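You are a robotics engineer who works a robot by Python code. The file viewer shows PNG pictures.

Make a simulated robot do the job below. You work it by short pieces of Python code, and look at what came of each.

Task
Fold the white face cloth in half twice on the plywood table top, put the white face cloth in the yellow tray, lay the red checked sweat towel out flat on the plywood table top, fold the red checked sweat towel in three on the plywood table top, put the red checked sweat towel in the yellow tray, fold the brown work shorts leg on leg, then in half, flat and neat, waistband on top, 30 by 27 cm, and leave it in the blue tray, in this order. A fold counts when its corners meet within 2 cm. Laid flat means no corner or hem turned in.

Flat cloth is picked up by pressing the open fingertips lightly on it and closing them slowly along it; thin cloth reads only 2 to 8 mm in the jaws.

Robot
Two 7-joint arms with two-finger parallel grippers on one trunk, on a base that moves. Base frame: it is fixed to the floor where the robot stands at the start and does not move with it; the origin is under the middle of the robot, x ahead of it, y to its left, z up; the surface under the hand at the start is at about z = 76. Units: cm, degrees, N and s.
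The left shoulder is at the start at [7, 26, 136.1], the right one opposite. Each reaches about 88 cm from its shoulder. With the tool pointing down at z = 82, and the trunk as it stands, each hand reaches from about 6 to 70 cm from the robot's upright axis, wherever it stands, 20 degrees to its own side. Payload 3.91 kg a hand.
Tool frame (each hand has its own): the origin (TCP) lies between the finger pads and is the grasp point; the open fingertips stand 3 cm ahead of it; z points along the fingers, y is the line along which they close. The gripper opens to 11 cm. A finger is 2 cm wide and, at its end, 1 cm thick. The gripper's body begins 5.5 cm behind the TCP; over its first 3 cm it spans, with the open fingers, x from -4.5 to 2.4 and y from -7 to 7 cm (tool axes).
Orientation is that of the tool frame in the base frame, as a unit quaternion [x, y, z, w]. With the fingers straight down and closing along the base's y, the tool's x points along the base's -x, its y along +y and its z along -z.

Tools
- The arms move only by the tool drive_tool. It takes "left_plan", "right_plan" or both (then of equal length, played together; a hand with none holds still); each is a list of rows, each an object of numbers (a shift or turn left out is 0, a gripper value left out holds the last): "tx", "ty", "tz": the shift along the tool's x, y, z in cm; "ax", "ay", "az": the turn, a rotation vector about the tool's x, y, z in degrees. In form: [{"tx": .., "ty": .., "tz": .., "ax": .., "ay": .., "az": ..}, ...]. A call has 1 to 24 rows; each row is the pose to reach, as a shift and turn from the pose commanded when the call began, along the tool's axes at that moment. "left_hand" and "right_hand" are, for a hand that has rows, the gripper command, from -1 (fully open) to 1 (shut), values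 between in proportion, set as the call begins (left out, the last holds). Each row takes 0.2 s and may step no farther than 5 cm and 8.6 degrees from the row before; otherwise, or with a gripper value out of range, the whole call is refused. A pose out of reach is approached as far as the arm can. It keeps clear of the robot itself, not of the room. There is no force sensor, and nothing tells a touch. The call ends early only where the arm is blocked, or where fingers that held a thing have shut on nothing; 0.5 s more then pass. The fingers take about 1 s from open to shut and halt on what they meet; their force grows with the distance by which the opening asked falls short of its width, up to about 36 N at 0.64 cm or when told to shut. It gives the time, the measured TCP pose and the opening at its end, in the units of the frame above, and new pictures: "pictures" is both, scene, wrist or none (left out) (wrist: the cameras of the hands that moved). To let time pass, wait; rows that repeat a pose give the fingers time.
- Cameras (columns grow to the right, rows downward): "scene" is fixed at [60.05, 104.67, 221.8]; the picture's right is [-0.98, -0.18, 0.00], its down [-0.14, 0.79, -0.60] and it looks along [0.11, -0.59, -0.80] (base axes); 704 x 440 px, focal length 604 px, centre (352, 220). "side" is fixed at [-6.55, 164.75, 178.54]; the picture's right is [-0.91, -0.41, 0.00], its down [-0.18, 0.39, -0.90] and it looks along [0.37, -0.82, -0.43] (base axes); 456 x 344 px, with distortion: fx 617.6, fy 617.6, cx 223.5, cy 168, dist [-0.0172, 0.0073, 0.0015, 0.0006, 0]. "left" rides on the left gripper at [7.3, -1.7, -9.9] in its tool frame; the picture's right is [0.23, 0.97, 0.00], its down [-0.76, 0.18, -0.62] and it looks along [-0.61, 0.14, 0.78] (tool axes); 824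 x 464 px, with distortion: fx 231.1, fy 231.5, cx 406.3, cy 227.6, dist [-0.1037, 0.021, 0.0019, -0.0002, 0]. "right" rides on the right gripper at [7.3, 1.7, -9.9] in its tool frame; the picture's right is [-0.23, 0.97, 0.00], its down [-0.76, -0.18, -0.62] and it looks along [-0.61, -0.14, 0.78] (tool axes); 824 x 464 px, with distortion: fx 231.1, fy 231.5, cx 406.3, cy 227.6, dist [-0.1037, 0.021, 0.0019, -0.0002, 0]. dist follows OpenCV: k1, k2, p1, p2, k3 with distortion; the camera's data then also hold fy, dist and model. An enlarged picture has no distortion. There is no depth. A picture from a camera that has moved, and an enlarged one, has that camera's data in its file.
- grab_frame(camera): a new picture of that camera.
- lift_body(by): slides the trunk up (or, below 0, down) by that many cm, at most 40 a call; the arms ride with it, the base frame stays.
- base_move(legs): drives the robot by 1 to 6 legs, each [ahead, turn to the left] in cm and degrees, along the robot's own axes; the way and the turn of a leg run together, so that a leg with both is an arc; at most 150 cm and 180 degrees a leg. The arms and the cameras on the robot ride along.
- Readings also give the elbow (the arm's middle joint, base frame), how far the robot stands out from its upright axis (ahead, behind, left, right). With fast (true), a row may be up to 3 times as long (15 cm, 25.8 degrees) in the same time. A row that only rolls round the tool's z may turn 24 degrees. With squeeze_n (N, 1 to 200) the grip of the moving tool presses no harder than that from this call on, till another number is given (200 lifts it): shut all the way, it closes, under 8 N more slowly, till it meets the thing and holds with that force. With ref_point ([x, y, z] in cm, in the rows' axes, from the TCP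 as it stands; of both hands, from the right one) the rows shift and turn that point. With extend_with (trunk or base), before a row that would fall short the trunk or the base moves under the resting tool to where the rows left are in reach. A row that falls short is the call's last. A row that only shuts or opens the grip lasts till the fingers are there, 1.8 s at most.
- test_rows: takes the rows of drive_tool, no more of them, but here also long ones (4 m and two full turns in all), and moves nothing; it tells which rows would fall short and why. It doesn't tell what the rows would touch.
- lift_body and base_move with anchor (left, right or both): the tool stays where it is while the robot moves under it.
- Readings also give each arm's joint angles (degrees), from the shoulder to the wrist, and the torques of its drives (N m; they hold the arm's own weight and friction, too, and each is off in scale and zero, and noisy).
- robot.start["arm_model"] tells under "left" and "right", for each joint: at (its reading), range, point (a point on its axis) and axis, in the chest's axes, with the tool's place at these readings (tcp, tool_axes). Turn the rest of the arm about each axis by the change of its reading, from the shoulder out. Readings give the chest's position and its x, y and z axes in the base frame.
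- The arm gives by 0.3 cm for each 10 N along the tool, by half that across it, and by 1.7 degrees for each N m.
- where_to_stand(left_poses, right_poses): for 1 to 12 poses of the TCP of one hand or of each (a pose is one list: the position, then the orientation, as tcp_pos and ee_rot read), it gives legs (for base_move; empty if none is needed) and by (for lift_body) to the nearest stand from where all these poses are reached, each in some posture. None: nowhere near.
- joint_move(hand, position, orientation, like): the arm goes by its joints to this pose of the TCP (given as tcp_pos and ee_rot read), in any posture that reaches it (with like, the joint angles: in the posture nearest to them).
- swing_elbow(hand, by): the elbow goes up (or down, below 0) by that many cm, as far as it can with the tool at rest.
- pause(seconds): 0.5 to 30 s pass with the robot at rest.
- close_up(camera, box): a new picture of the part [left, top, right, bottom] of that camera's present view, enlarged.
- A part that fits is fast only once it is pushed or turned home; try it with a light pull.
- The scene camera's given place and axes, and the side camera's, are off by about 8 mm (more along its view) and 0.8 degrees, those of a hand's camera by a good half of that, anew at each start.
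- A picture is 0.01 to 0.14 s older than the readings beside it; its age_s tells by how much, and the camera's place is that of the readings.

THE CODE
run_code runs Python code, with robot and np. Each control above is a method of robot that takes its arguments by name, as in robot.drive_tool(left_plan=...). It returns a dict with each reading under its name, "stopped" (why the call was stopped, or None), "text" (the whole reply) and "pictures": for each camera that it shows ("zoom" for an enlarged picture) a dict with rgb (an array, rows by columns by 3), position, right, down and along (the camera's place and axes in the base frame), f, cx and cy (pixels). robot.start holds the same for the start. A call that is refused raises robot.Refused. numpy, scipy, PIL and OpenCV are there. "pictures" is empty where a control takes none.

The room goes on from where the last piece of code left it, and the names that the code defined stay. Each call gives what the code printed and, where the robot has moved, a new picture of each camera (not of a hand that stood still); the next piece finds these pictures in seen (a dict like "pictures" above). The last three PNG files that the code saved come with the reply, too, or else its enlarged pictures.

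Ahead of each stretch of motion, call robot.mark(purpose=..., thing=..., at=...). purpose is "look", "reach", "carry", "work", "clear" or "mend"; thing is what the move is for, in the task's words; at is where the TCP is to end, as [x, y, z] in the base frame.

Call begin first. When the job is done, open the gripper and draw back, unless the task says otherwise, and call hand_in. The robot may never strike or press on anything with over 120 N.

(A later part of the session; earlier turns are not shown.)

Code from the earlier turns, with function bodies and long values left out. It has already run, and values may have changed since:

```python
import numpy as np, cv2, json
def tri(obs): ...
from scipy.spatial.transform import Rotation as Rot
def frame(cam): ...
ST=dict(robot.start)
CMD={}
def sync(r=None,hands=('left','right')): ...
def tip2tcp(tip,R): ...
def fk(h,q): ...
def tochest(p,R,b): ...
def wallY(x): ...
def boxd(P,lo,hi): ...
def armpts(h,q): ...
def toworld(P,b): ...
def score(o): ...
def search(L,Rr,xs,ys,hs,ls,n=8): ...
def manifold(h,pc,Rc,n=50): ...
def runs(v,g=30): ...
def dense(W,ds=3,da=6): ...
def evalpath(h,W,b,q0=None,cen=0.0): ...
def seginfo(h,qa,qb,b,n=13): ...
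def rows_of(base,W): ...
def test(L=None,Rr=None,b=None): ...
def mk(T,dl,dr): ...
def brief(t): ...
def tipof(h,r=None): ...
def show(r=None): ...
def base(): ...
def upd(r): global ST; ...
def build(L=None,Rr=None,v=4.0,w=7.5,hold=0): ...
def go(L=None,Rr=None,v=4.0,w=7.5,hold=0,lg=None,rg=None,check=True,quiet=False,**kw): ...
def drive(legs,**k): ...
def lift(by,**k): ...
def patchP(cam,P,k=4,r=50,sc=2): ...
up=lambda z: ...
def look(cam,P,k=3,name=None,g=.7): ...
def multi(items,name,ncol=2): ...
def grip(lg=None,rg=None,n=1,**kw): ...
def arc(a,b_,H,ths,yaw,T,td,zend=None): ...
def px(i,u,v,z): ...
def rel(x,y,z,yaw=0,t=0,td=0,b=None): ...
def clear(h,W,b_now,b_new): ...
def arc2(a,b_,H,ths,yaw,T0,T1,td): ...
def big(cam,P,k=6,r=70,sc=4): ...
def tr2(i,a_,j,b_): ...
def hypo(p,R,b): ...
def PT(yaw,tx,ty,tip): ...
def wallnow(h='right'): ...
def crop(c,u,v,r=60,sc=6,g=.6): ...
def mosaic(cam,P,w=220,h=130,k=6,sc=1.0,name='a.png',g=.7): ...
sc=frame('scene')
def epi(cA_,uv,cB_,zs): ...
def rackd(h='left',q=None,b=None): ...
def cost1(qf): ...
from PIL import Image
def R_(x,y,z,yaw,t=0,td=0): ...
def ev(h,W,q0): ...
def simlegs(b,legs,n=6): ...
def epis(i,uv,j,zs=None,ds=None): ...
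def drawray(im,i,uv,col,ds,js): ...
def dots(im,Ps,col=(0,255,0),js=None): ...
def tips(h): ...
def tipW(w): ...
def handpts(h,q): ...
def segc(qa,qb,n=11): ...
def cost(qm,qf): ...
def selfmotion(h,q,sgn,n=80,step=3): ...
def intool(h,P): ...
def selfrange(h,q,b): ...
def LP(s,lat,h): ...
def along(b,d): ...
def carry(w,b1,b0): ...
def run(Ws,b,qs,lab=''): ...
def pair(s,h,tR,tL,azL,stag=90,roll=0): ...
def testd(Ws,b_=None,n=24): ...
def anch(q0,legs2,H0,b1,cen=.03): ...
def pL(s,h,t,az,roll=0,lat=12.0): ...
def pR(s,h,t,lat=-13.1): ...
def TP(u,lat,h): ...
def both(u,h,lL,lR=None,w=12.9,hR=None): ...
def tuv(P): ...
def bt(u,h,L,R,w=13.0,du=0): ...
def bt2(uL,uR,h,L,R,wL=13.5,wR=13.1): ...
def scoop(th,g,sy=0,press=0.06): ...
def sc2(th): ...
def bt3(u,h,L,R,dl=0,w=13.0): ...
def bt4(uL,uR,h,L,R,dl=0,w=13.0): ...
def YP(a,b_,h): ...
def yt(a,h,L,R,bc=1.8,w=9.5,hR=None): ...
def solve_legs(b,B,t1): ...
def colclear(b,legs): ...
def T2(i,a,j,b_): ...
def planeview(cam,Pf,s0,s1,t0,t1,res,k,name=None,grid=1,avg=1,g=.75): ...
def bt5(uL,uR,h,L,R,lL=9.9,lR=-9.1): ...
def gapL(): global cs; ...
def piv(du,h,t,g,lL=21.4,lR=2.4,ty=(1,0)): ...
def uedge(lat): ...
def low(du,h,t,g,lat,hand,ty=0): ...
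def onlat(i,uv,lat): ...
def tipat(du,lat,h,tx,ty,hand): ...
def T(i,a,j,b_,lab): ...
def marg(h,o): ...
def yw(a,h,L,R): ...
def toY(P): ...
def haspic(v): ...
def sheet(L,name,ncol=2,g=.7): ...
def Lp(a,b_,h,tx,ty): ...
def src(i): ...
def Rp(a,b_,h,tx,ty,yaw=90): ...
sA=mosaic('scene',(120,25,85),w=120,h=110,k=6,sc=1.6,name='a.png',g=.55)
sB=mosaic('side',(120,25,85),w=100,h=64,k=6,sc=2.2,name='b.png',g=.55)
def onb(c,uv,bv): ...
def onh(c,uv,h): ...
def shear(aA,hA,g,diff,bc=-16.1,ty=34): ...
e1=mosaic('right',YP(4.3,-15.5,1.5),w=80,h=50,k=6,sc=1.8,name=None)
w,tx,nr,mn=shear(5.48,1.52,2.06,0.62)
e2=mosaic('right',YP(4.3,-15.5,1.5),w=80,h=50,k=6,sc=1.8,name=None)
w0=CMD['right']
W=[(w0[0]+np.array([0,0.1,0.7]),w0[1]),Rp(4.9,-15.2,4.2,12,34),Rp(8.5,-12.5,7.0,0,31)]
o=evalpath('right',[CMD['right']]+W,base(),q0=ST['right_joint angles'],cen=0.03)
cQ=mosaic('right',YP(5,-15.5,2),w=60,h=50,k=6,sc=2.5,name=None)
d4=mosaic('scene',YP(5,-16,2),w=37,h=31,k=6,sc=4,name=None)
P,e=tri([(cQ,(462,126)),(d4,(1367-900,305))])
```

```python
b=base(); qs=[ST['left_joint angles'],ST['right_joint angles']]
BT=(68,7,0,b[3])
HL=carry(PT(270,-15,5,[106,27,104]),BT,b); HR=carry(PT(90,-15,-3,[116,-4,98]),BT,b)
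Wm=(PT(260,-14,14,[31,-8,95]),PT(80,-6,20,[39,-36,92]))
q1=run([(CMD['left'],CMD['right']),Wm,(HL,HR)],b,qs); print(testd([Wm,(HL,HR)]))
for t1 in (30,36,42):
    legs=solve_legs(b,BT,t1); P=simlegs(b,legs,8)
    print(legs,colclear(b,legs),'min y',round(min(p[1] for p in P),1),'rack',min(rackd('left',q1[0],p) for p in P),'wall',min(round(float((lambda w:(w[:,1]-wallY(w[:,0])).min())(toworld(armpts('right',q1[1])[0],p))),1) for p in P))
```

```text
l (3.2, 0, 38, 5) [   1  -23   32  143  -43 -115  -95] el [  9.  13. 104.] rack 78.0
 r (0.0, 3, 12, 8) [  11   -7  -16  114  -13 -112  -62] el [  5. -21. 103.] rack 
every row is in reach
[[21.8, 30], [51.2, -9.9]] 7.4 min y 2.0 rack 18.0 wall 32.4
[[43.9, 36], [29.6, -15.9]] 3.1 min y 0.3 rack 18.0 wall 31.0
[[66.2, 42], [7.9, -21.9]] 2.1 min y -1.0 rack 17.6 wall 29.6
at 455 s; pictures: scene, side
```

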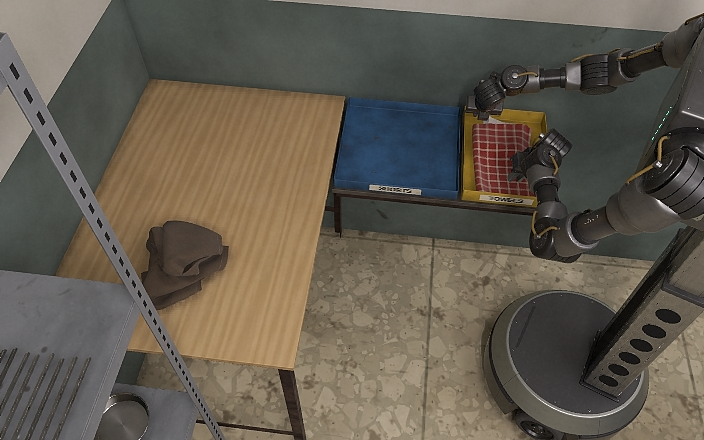

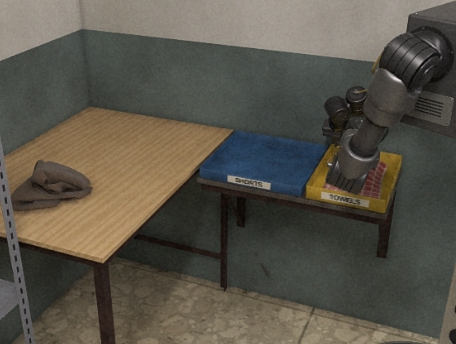

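```python
BT=(66,7,0,b[3])
HL=carry(PT(270,-22,3,[113,26,99]),BT,b); HR=carry(PT(90,-18,0,[118,-4,96]),BT,b)
Wm=(PT(262,-16,13,[36,-9,93]),PT(82,-6,22,[43,-37,90]))
q1=run([(CMD['left'],CMD['right']),Wm,(HL,HR)],b,qs); print(testd([Wm,(HL,HR)]))
for t1 in (28,30):
    legs=solve_legs(b,BT,t1); P=simlegs(b,legs,8)
    print(legs,colclear(b,legs),'min y',round(min(p[1] for p in P),1),'rack',min(rackd('left',q1[0],p) for p in P))
```

```text
l (0.0, 7, 38, 8) [   5   -7   -2  125  -15 -108  -75] el [ 15.  20. 102.] rack 78.4
 r (0.0, 10, 12, 8) [  15   -5  -17  106  -21 -105  -53] el [  7. -23. 104.] rack 
every row is in reach
[[13.6, 28], [57.2, -7.9]] 9.3 min y 2.8 rack 25.2
[[20.8, 30], [50.2, -9.9]] 7.5 min y 2.1 rack 25.2
at 455 s; pictures: scene, side
```

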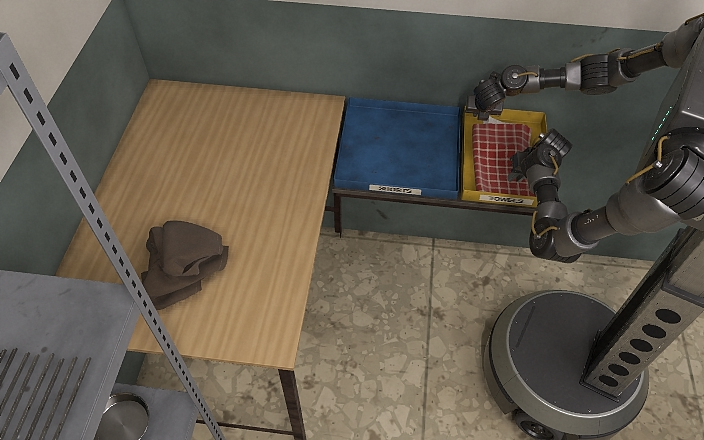

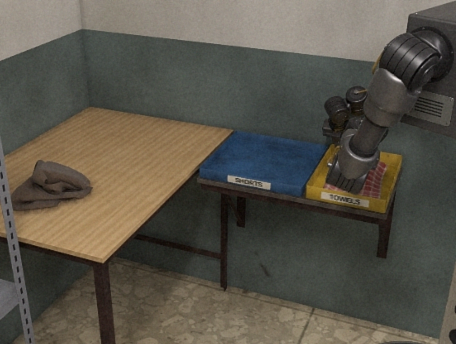

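```python
robot.mark(purpose='reach',thing='brown work shorts',at=[117,-4,99])
go([Wm[0],HL],[Wm[1],HR],v=4.2,w=7.5,lg=4,rg=4,squeeze_n=200)
legs=solve_legs(base(),BT,29); print(legs)
drive(legs); print(rackd(),wallnow())
c1=mosaic('right',(120,22,85),w=190,h=130,k=5,sc=1.2,name='a.png',g=.55)
c2=look('left',(121,24,85),1.3,'b.png',g=.55)
```

```text
l tip [46.36  6.26 98.89] err [ 0.11  0.07 -0.11] [ 0.   0.3 -0.1] gap 3.99 q [  85   30 -114  123  -66  -39   89] el [48.6, 30.4, 135.2]
r tip [ 40.79 -23.61  95.93] err [ 0.14  0.08 -0.07] [ 0.  -0.   0.3] gap 4.03 q [  15   -6  -15  105  -26 -105  -51] el [6.8, -22.1, 103.7]
t 459.2 base (-4.4, 4.4, -20.1, 3.0) stopped None
[[16.6, 29], [54.2, -8.9]]
l tip [110.96  26.08  98.86] err [0. 0. 0.] [0. 0. 0.] gap 3.99 q [  85   30 -114  123  -66  -39   89] el [104.7, 49.5, 135.1]
r tip [116.02  -3.88  95.94] err [0. 0. 0.] [0. 0. 0.] gap 4.03 q [  15   -6  -15  105  -26 -105  -51] el [83.7, -14.3, 103.7]
t 468.1 base (63.9, 6.8, 0.1, 3.0) stopped stopped in leg 2: the robot was blocked (the scanner: something stands in an arm's way); the commanded pose is now the measured one
4.1 35.7
at 468 s; pictures: scene, right, left, side, a.png, b.png
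```

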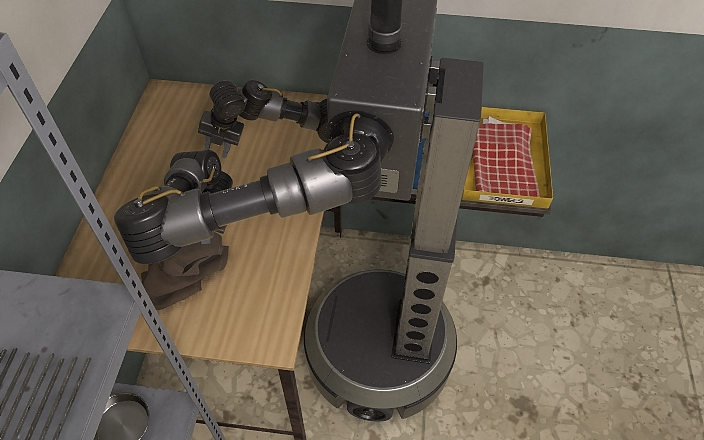

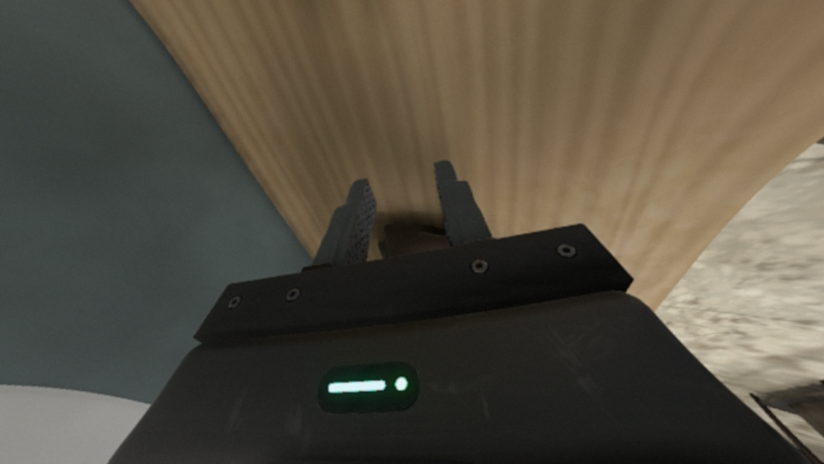

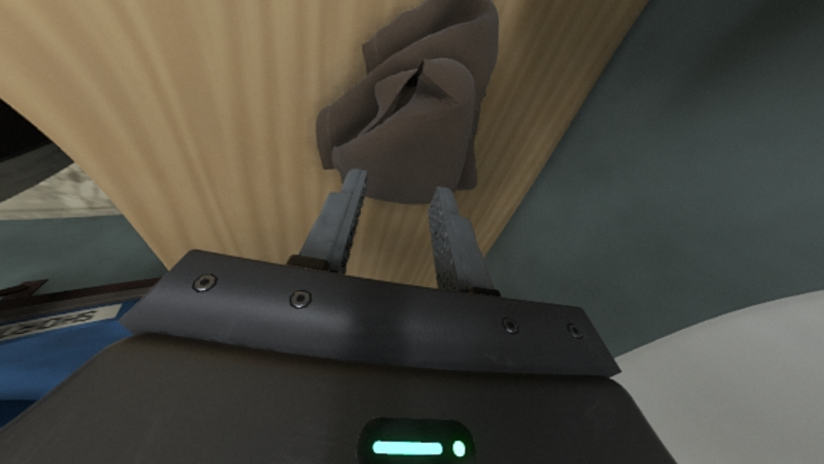

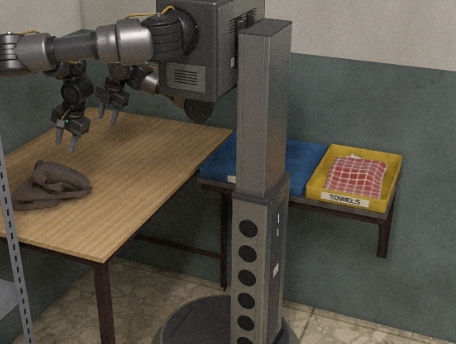

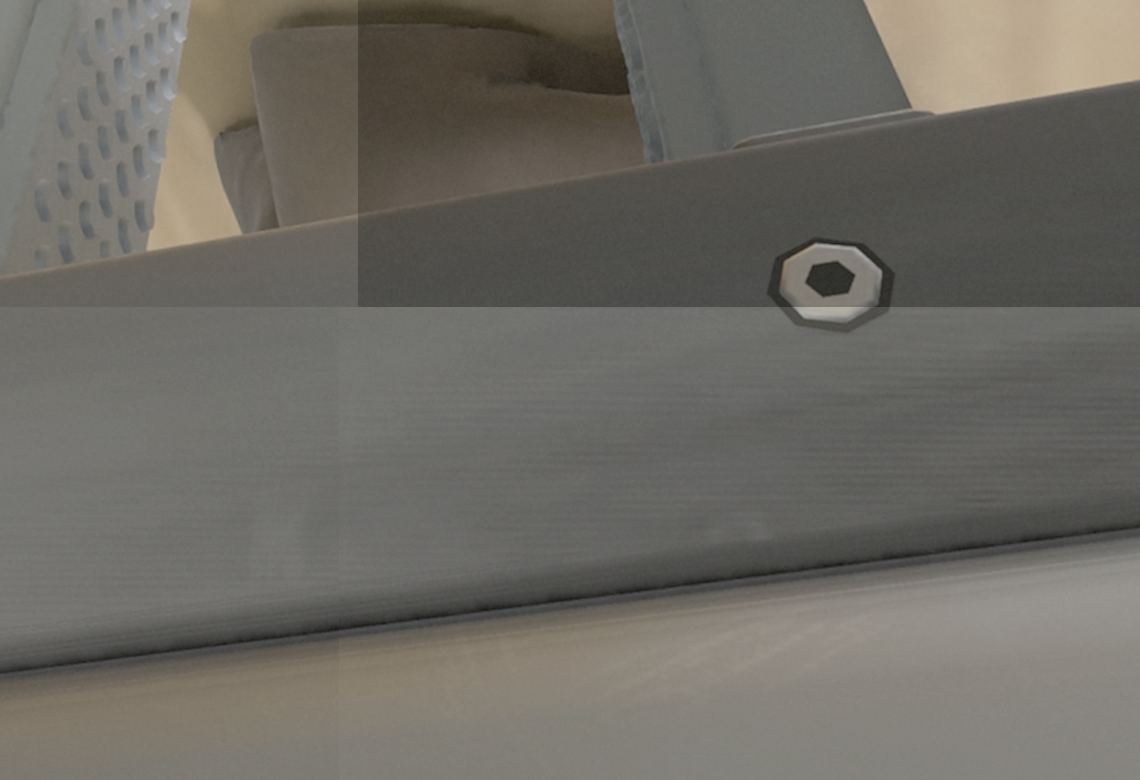

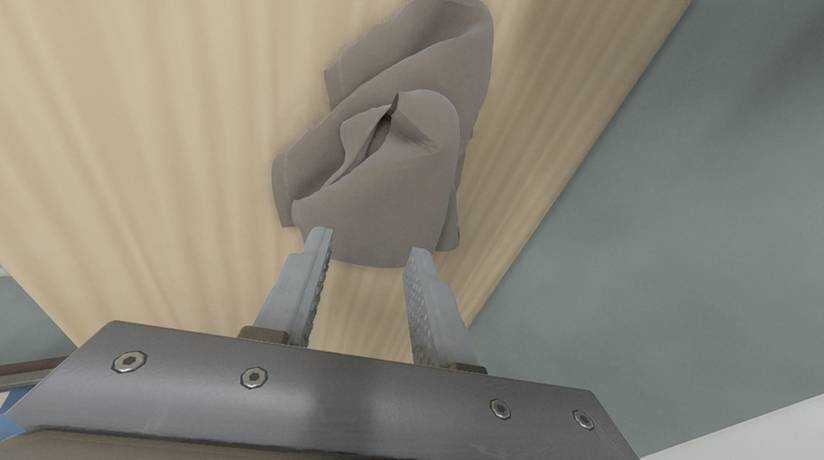

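```python
n=frame('scene'); d=np.abs(cv2.GaussianBlur(n['rgb'],(5,5),0).astype(int)-cv2.GaussianBlur(sc['rgb'],(5,5),0).astype(int)).sum(2)
print('rack region diff',d[270:440,0:130].mean().round(1),np.percentile(d[270:440,0:130],99),d[40:200,0:90].mean().round(1))
print({k:np.round(v,1).tolist() for k,v in ST.items() if 'torque' in k and 'left' in k})
p,R,A,P=fk('left',ST['left_joint angles']); Pw=toworld(np.array(P),base()); print(Pw.round(1))
S,E,Wr=Pw[1],Pw[3],Pw[5]; ax=(Wr-S)/np.linalg.norm(Wr-S)
for a in range(-120,61,15):
    e=S+Rot.from_rotvec(ax*np.radians(a)).apply(E-S); print(a,e.round(1),round(float(np.linalg.norm(np.maximum(0,np.array([107.5,52.5])-e[:2]))),1))
cs=multi([('scene',(106,51,135),4),('side',(104,51,135),3)],'a.png')
```

```text
rack region diff 2.2 11.0 3.5
{'left_joint torques': [17.6, -1.2, 8.0, 5.0, 0.2, 0.2, 0.2]}
[[ 70.8  25.6 139.1]
 [ 70.8  32.8 139.1]
 [ 80.6  38.6 138.3]
 [104.7  49.5 135.1]
 [105.1  27.7 126.6]
 [102.8  27.2 119.2]
 [104.8  26.9 114.1]]
-120 [ 81.2  30.7 102.7] 34.2
-105 [ 82.8  37.1 103.4] 29.1
-90 [ 85.1  43.  105.5] 24.3
-75 [ 88.1  47.9 108.9] 19.9
-60 [ 91.5  51.5 113.3] 16.0
-45 [ 95.1  53.5 118.6] 12.4
-30 [ 98.7  53.9 124.2] 8.8
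-15 [102.   52.5 129.8] 5.5
0 [104.7  49.5 135.1] 4.1
15 [106.8  45.1 139.7] 7.5
30 [108.   39.5 143.2] 13.0
45 [108.3  33.3 145.4] 19.2
60 [107.6  26.7 146.3] 25.8
at 468 s; pictures: a.png
```

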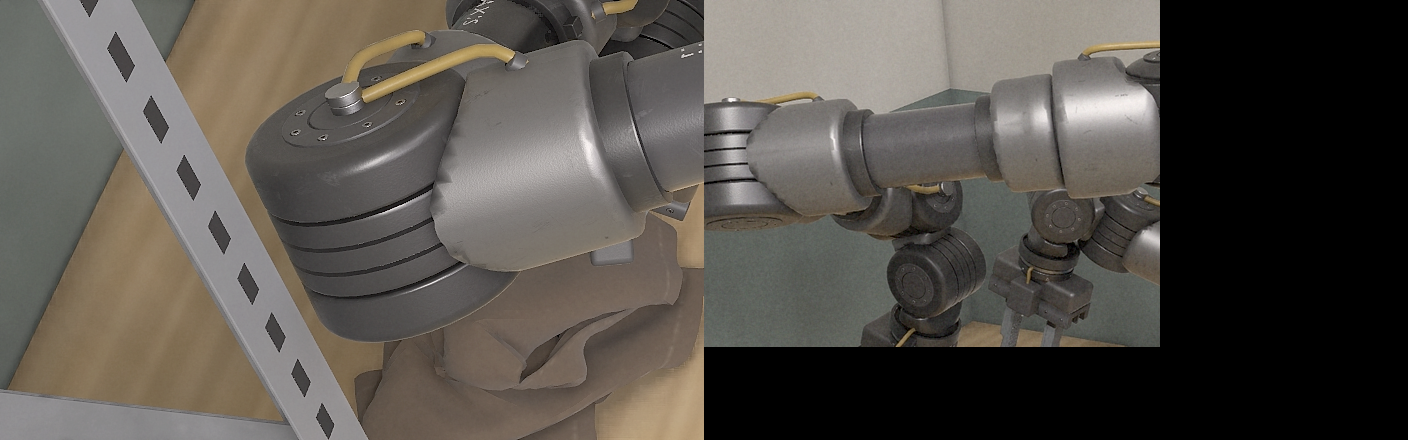

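```python
robot.mark(purpose='mend',thing='brown work shorts',at=[105,26,102])
drive([[-5,0]])
r=upd(robot.swing_elbow(hand='left',by=-34)); sync(); show(); print(r['text'][:200]); print(rackd())
```

```text
l tip [105.85  26.09  98.8 ] err [0. 0. 0.] [0. 0. 0.] gap 3.99 q [  85   30 -114  123  -66  -39   89] el [99.5, 49.5, 135.1]
r tip [110.9   -3.89  95.88] err [0. 0. 0.] [0. 0. 0.] gap 4.03 q [  15   -6  -15  105  -26 -105  -51] el [78.4, -14.3, 103.7]
t 469.7 base (58.9, 6.8, 0.1, 3.0) stopped None
l tip [105.81  26.09  98.82] err [0. 0. 0.] [0. 0. 0.] gap 3.99 q [ 72  33 -93 122 -83 -41  87] el [97.2, 51.0, 128.6]
r tip [110.87  -3.9   95.91] err [0. 0. 0.] [0. 0. 0.] gap 4.03 q [  15   -6  -15  105  -26 -105  -51] el [78.5, -14.3, 103.8]
t 470.9 base (58.8, 6.8, 0.1, 3.1) stopped None
time: 470.9
left_tcp_pos: [104.7, 26.24, 101.6]
left_ee_rot: [0.694, 0.695, 0.115, 0.152]
left_finger_gap: 3.99
left_joint angles: [71.8, 33.2, -92.9, 122.4, -82.8, -41.4, 86.7]
left_joint torques: [1
10.3
at 471 s; pictures: scene, right, left, side
```

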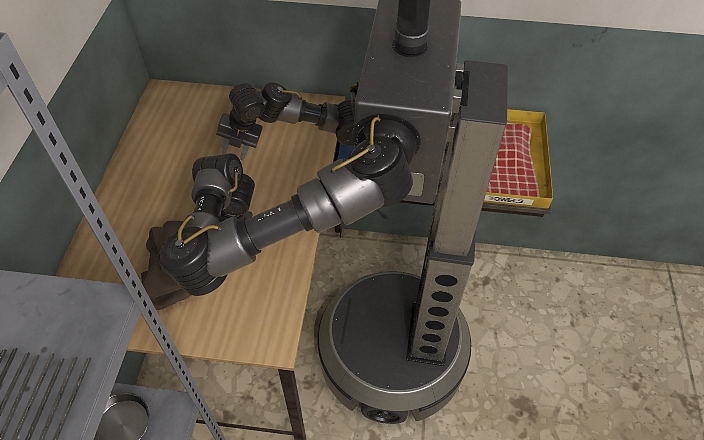

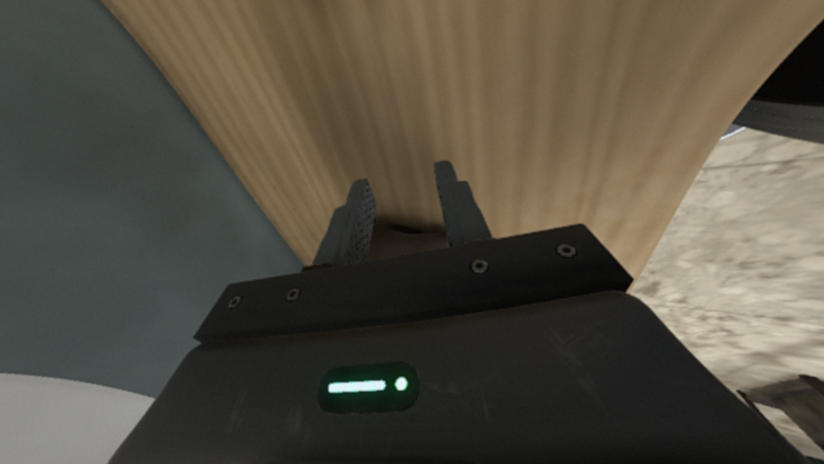

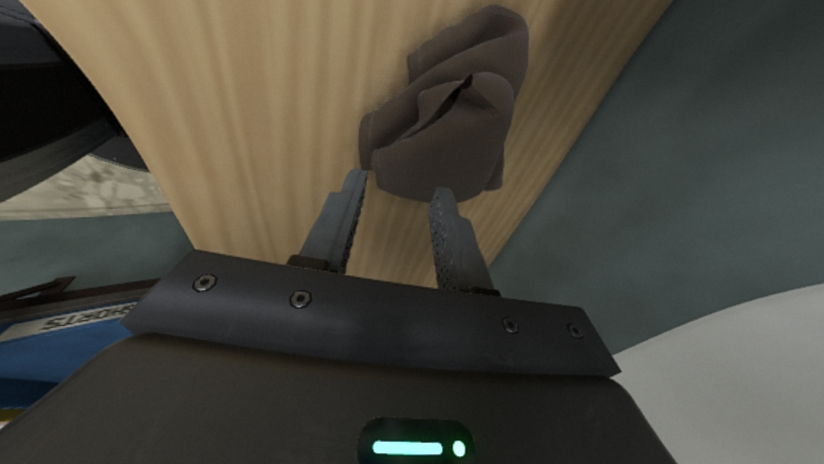

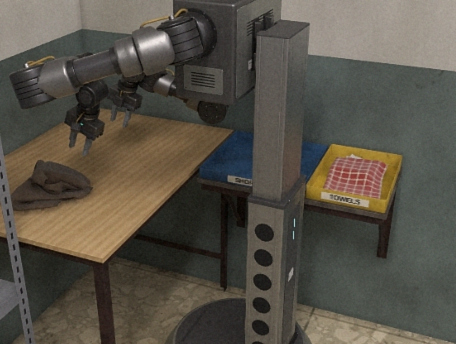

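```python
cL1=mosaic('left',(119,26,84),w=190,h=215,k=5,sc=1.2,name=None)
def enh(c,name,g=.55,lo=1,hi=99):
    im=c['rgb'].astype(np.uint8); lab=cv2.cvtColor(im,cv2.COLOR_RGB2LAB); lab[...,0]=cv2.createCLAHE(2.5,(4,4)).apply(cv2.GaussianBlur(lab[...,0],(3,3),0))
    im=cv2.cvtColor(lab,cv2.COLOR_LAB2RGB); im=np.clip(255*(im/255.)**(g+.2),0,255).astype(np.uint8)
    if name: Image.fromarray(im).save(name)
    return im
enh(cL1,'a.png');
```

```text
at 471 s; pictures: a.png
```

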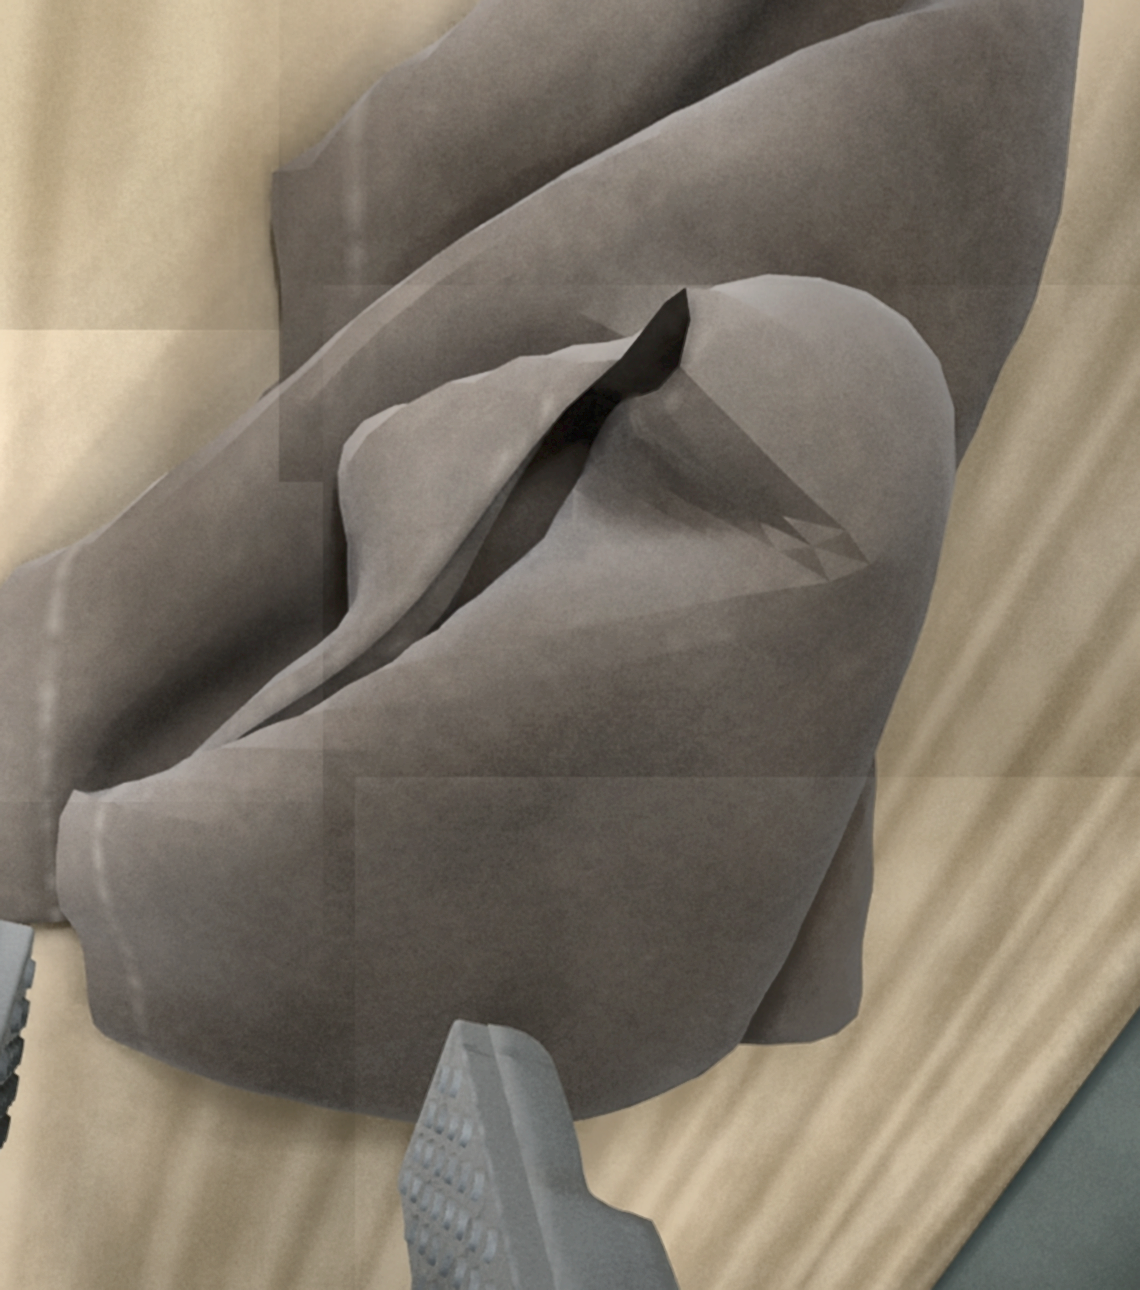

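```python
def T3(lab,*obs):
    P,e=tri(list(obs)); print(lab,P.round(1),np.round(e,2)); return P
T3('beak',(cL1,(686,290)),(sA,(628,705)),(sB,(601,455)))
T3('beak2',(cL1,(680,366)),(sA,(643,662)),(sB,(637,415)))
T3('cone',(cL1,(866,560)),(sA,(528,563)),(sB,(556,288)))
T3('st1',(cL1,(547,405)),(sA,(680,684)))
T3('low join',(cL1,(622,357)),(sA,(640,697)),(sB,(632,482)))
T3('flap',(cL1,(345,440)),(sA,(785,705)))
T3('near c',(cL1,(74,790)),(sA,(995,523)),(sB,(1115,556)))
T3('far c',(cL1,(98,1030)),(sA,(1004,345)),(sB,(1212,454)))
T3('mid',(cL1,(240,738)),(sA,(888,536)))
c=sA; im=enh(sA,None); Image.fromarray(cv2.resize(im[480:780,420:1060],None,fx=2,fy=2,interpolation=cv2.INTER_CUBIC)).save('a.png')
im=enh(sB,None); Image.fromarray(cv2.resize(im[270:650,420:1060],None,fx=2,fy=2,interpolation=cv2.INTER_CUBIC)).save('b.png')
```

```text
beak [115.1  32.5  88.8] [0.04 0.09 0.06]
beak2 [114.8  31.6  89.6] [0.15 0.12 0.14]
cone [118.1  30.1  91.5] [0.06 0.02 0.06]
st1 [114.7  30.5  86.8] [0. 0.]
low join [115.4  31.4  87.4] [0.03 0.03 0.04]
flap [113.   28.8  83.5] [0.01 0.01]
near c [109.7  20.8  81.6] [0.02 0.06 0.05]
far c [111.5  14.3  80.9] [0.05 0.07 0.06]
mid [111.1  24.2  85.8] [0.13 0.13]
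at 471 s; pictures: a.png, b.png
```

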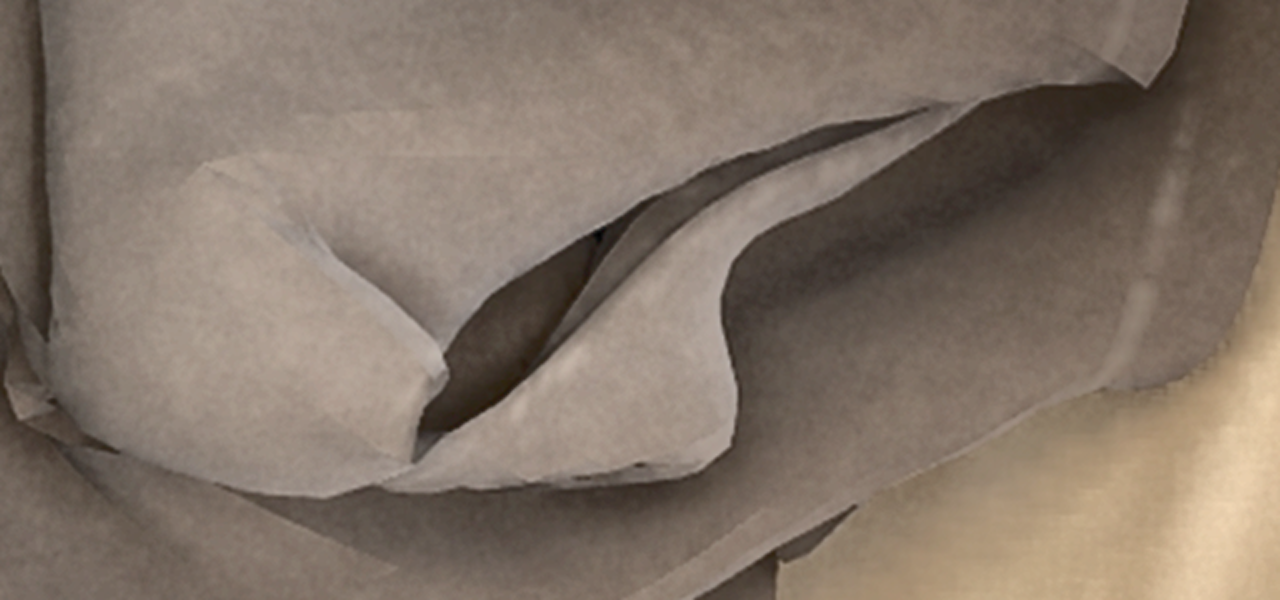

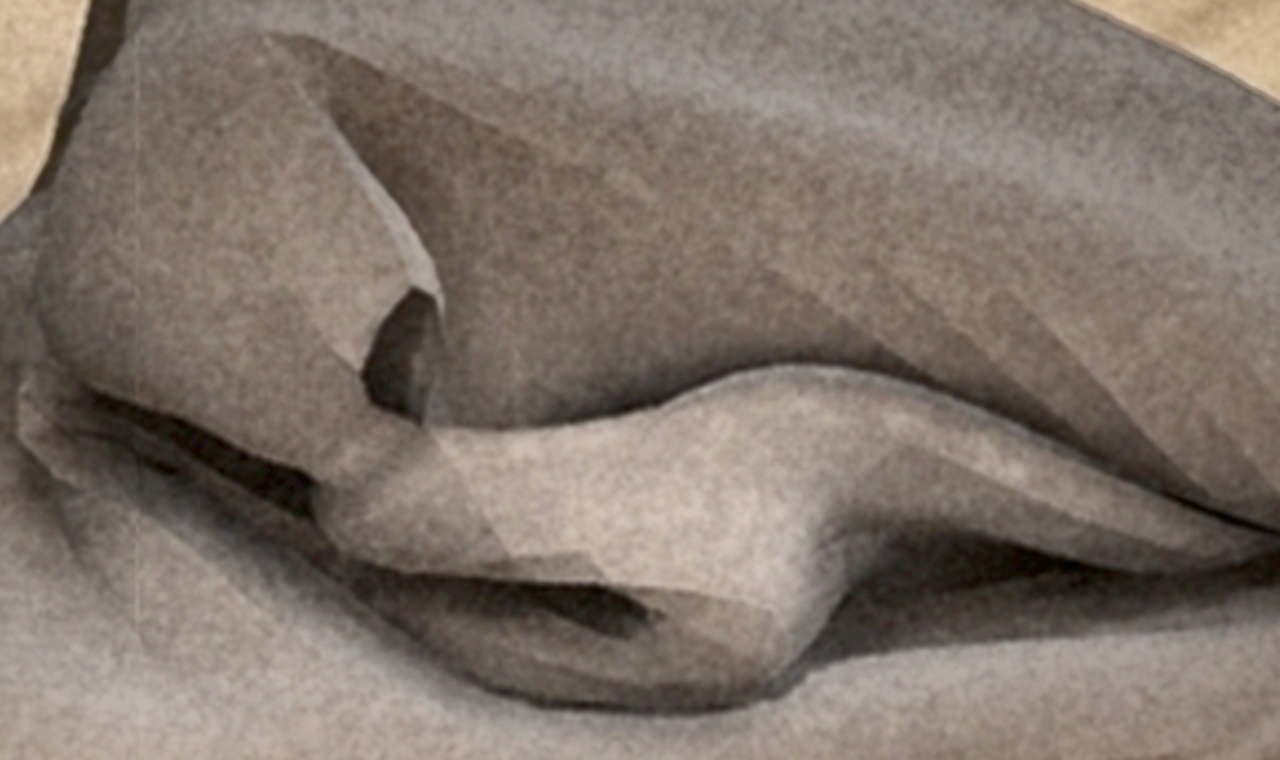

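```python
b=base(); ql=ST['left_joint angles']; qr=ST['right_joint angles']
def rep(h,W,b=None,q0=None,start=None,lab='',tst=True):
    b_=b or base(); q0=ST[h+'_joint angles'] if q0 is None else q0
    o=evalpath(h,[start or CMD[h]]+W,b_,q0=q0,cen=0.03)
    s=''
    if tst and start is None:
        D=build(W if h=='left' else None,W if h=='right' else None,3,7)[h]; idx=np.unique(np.linspace(0,len(D)-1,min(len(D),24)).round().astype(int))
        D=[D[i] for i in idx]; s=test(D if h=='left' else None,D if h=='right' else None,b)[:150]
    print(lab,h[0],score(o),o[-1]['q'].round().astype(int),'el',o[-1]['el'].round(),('rack %.1f'%min(rackd('left',x['q'],b_) for x in o)) if h=='left' else '',s)
    return o
for yaw,tx,ty in [(336,-25,0),(336,-30,8),(320,-28,5),(336,-15,0)]:
    W=[PT(yaw-15,tx,ty,[112.5,30.5,95]),PT(yaw,tx,ty,[115.9,31,88])]
    rep('left',W,lab=str((yaw,tx,ty)))
    for up_ in ([PT(yaw,tx,ty,[116,24,105]),PT(yaw,-30,15,[116,12,130]),PT(yaw,-35,20,[116,8,152])],):
        rep('left',W+up_,lab='   lift')
```

```text
(336, -25, 0) l (0.0, 6, 77, 25) [ 61  35 -93  91 -49 -42 107] el [ 94.  52. 123.] rack 9.6 every row is in reach
   lift l (0.0, 6, 62, 16) [139  13 -93  88 -71  16 151] el [ 91.  39. 167.] rack 8.7 every row is in reach
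(336, -30, 8) l (0.0, 6, 77, 25) [ 52  42 -85  95 -34 -40  92] el [ 90.  56. 121.] rack 9.6 every row is in reach
   lift l (0.0, 6, 62, 16) [138  13 -93  88 -72  16 151] el [ 91.  39. 167.] rack 8.2 every row is in reach
(320, -28, 5) l (0.0, 6, 77, 25) [ 57  40 -90  94 -40 -41  82] el [ 92.  55. 122.] rack 9.6 every row is in reach
   lift l (0.0, 6, 62, 16) [140  13 -95  88 -70  17 136] el [ 90.  39. 168.] rack 8.2 every row is in reach
(336, -15, 0) l (0.0, 6, 77, 25) [ 67  31 -97  83 -57 -28 112] el [ 97.  50. 126.] rack 9.3 every row is in reach
   lift l (0.0, 6, 62, 16) [139  13 -93  88 -71  16 151] el [ 91.  39. 167.] rack 8.8 every row is in reach
at 471 s; pictures: scene, side
```

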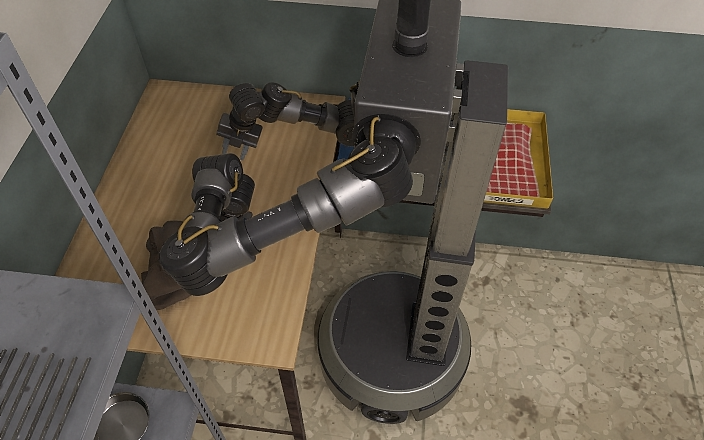

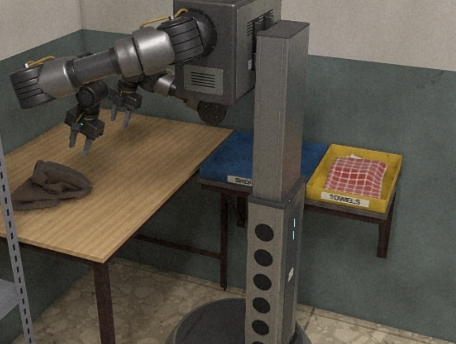

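```python
robot.mark(purpose='reach',thing='brown work shorts',at=[114.6,31.2,90.7])
G=PT(336,-26,6,[115.9,31.2,87.9])
pre=(G[0]-G[1].apply([0,0,4.2]),G[1])
go([PT(305,-25,5,[110,29.5,96.5]),pre],None,v=3,w=8,lg=5)
cs=multi([('left',(115.5,31,89),2.2),('side',(115.5,31,90),10)],'a.png')
```

```text
l tip [114.06  31.45  91.74] err [-0.02 -0.17  0.08] [-0.1 -0.3  0. ] gap 5.0 q [ 59  43 -87 101 -49 -41 106] el [91.3, 56.3, 124.1]
r tip [110.84  -3.88  95.94] err [-0.04  0.01  0.03] [ 0.1 -0.1  0. ] gap 4.03 q [  15   -6  -15  105  -26 -105  -51] el [78.5, -14.3, 103.7]
t 473.9 base (58.7, 6.8, 0.1, 3.0) stopped None
at 474 s; pictures: scene, left, side, a.png
```

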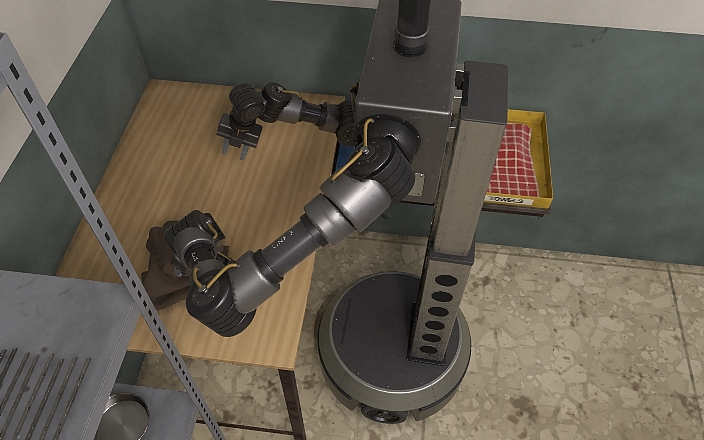

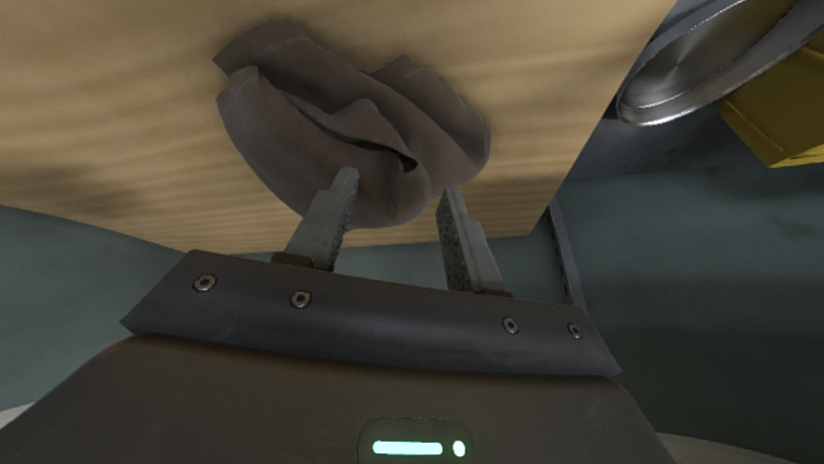

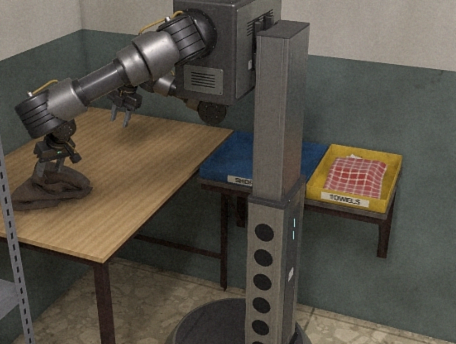

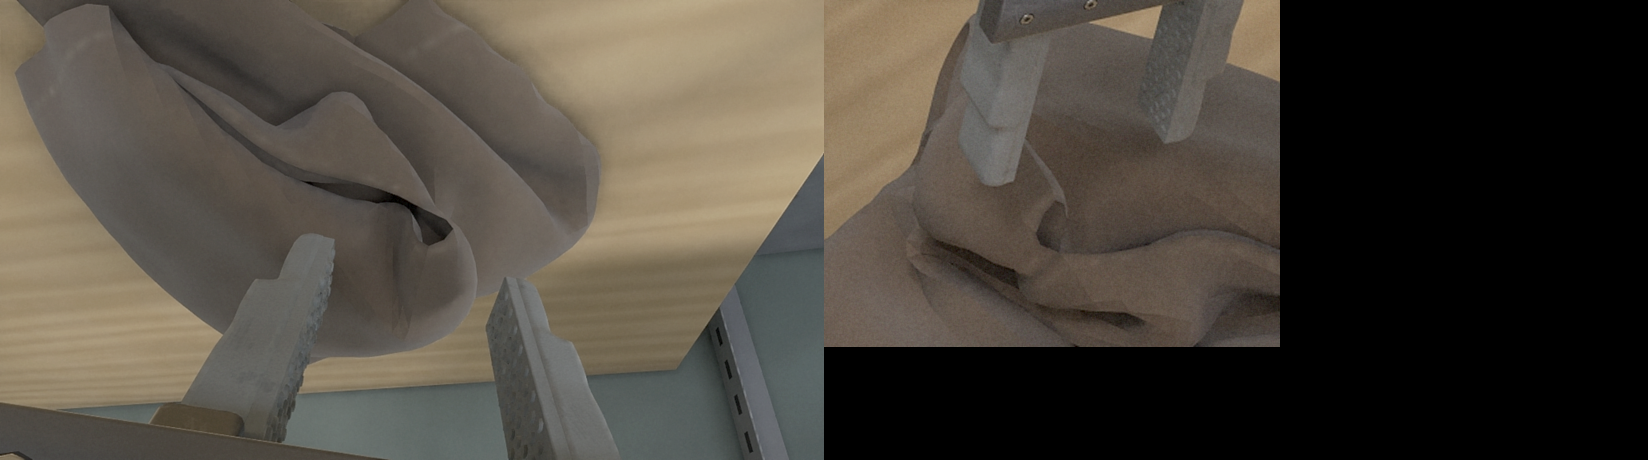

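```python
G=PT(336,-26,6,[116.1,31.7,87.8])
go([G],None,v=1.8,quiet=True)
grip(0,None,n=3,squeeze_n=22)
cs=multi([('left',(115.5,31,89),2.2),('side',(115.5,31,90),10)],'a.png')
```

```text
l tip [116.15  31.57  87.85] err [ 0.04 -0.11  0.05] [-0.2 -0.1 -0.1] gap 0.38 q [ 57  40 -89  92 -41 -37  98] el [91.6, 54.8, 122.4]
r tip [110.83  -3.89  95.94] err [-0.05  0.    0.03] [ 0.1 -0.1  0. ] gap 4.03 q [  15   -6  -15  105  -26 -105  -51] el [78.5, -14.3, 103.8]
t 477.3 base (58.7, 6.8, 0.1, 3.1) stopped None
at 477 s; pictures: scene, left, side, a.png
```

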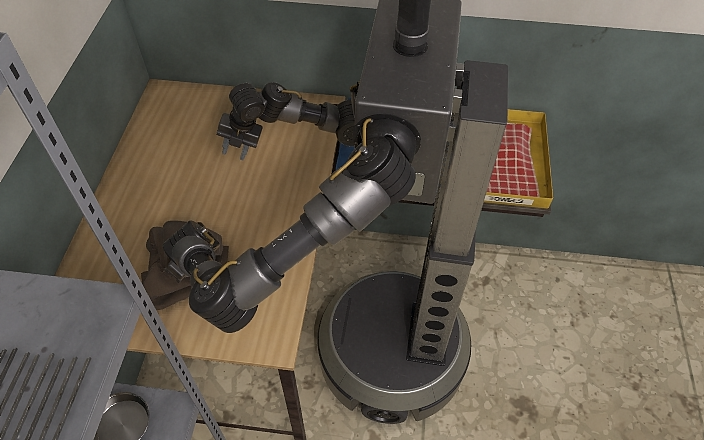

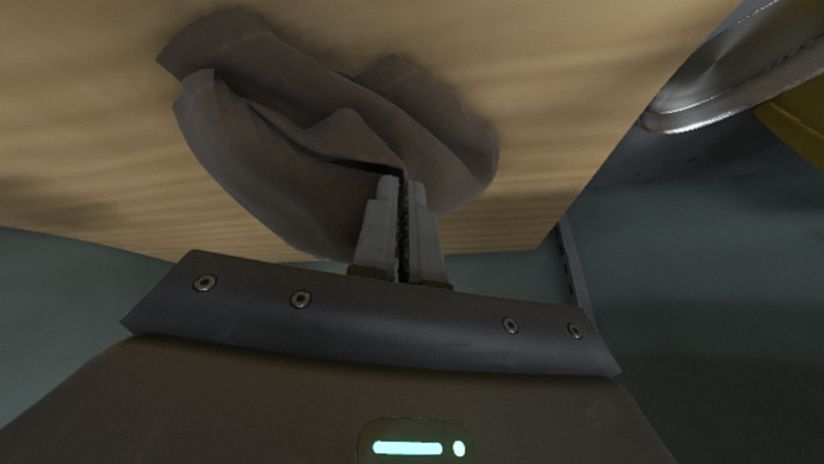

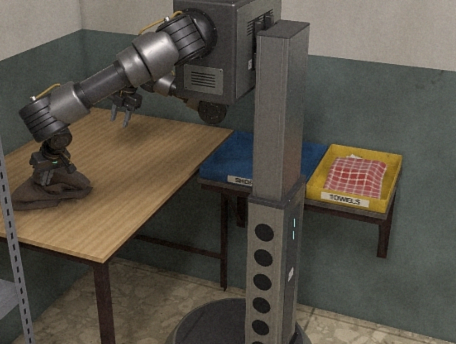

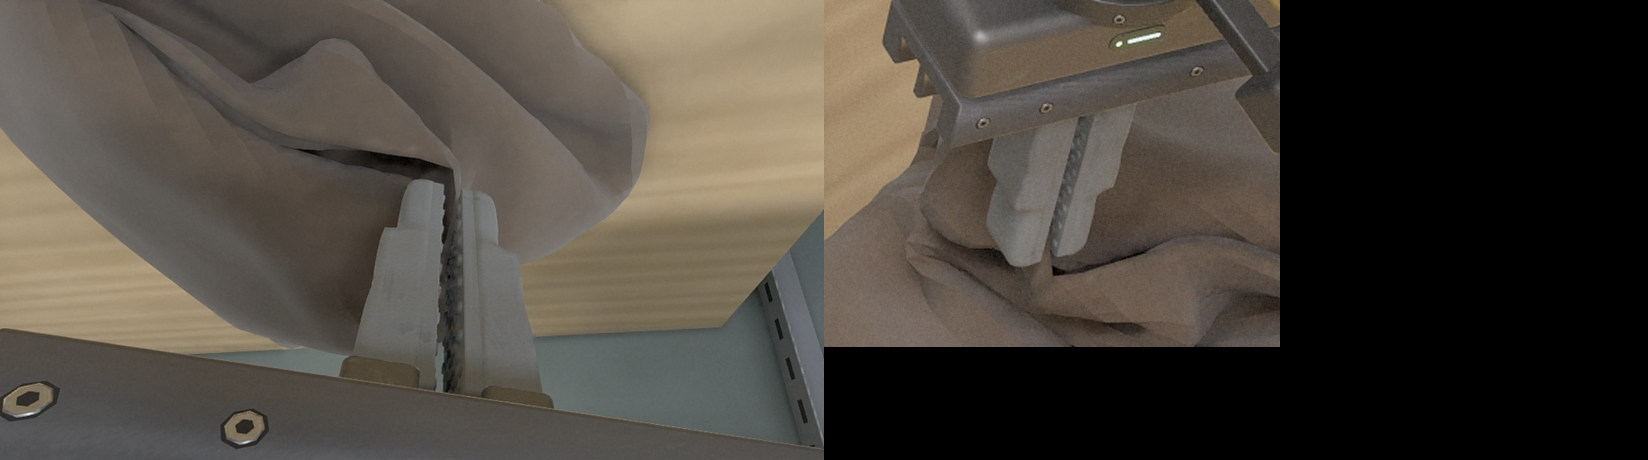

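```python
def PD(az,el,roll,tip):
    """tool z toward azimuth/elevation; roll 0 = camera on top, + = camera rolls to the tool's left (seen from behind)"""
    a,e=np.radians([az,el]); z=np.array([np.cos(e)*np.cos(a),np.cos(e)*np.sin(a),np.sin(e)])
    u=np.array([-np.sin(e)*np.cos(a),-np.sin(e)*np.sin(a),np.cos(e)]); l=np.cross(u,z); r=np.radians(roll)
    x=np.cos(r)*u+np.sin(r)*l; R=Rot.from_matrix(np.stack([x,np.cross(z,x),z],1)); return tip2tcp(tip,R),R
WL=[PT(336,-26,6,[116,29,101]),PT(330,-30,12,[116,22,126]),PT(320,-35,16,[116,18,153])]
WR=[PD(10,-55,-75,[110,-8,97]),PD(28,-30,-40,[108,-10,100]),PD(40,-5,0,[105,-9,105])]
rep('left',WL); rep('right',WR); print(testd(list(zip(WL,WR))))
```

```text
l (0.0, 10, 71, 19) [ 144   23 -100   92  -72   21  128] el [ 87.  45. 168.] rack 9.4 every row is in reach
 r (0.0, 10, 10, 8) [  -9   40  -29  121   -2   -6 -151] el [ 64. -42. 109.]  every row is in reach
every row is in reach
at 477 s; pictures: scene, side
```

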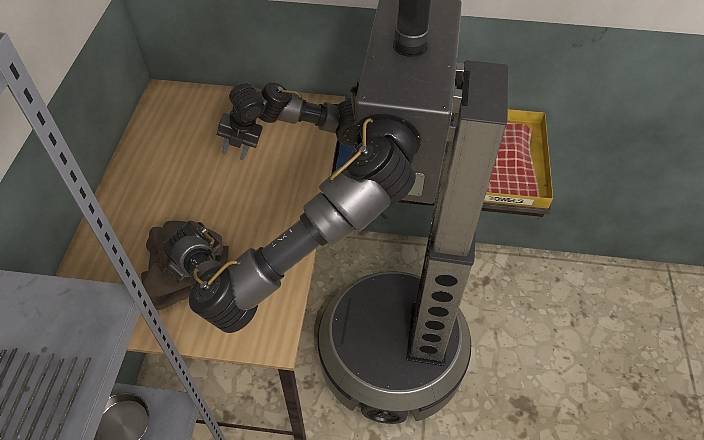

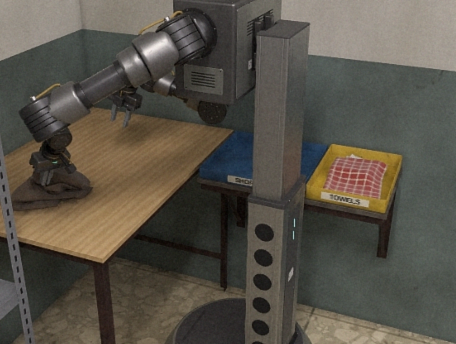

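```python
WR=[PD(8,-55,-75,[110,-7,97]),PD(20,-32,-45,[109,-8,100]),PD(30,-8,-12,[107,-7,104])]
o=rep('right',WR)
robot.mark(purpose='work',thing='brown work shorts',at=[float(x) for x in WL[-1][0]])
go(WL,WR,v=[3,4,4],w=8)
print(rackd(),wallnow())
cs=multi([('side',(116,18,115),1.6),('scene',(116,18,110),2),('right',(116,18,110),1)],'a.png')
```

```text
r (0.0, 10, 8, 8) [  20   46  -81  121   44  -20 -141] el [ 76. -44. 113.]  every row is in reach
l tip [115.9   17.94 153.11] err [-0.09 -0.06  0.11] [-0.1  0.1  0.1] gap 0.42 q [ 144   23 -101   92  -71   22  128] el [87.0, 44.8, 168.1]
r tip [106.91  -7.08 103.97] err [-0.09 -0.08 -0.03] [-0.   0.1  0.1] gap 4.03 q [  30   46  -96  121   54  -22 -139] el [79.8, -44.5, 114.5]
t 482.3 base (58.8, 6.8, 0.1, 3.0) stopped None
21.8 7.3
at 486 s; pictures: scene, right, left, side, a.png
```

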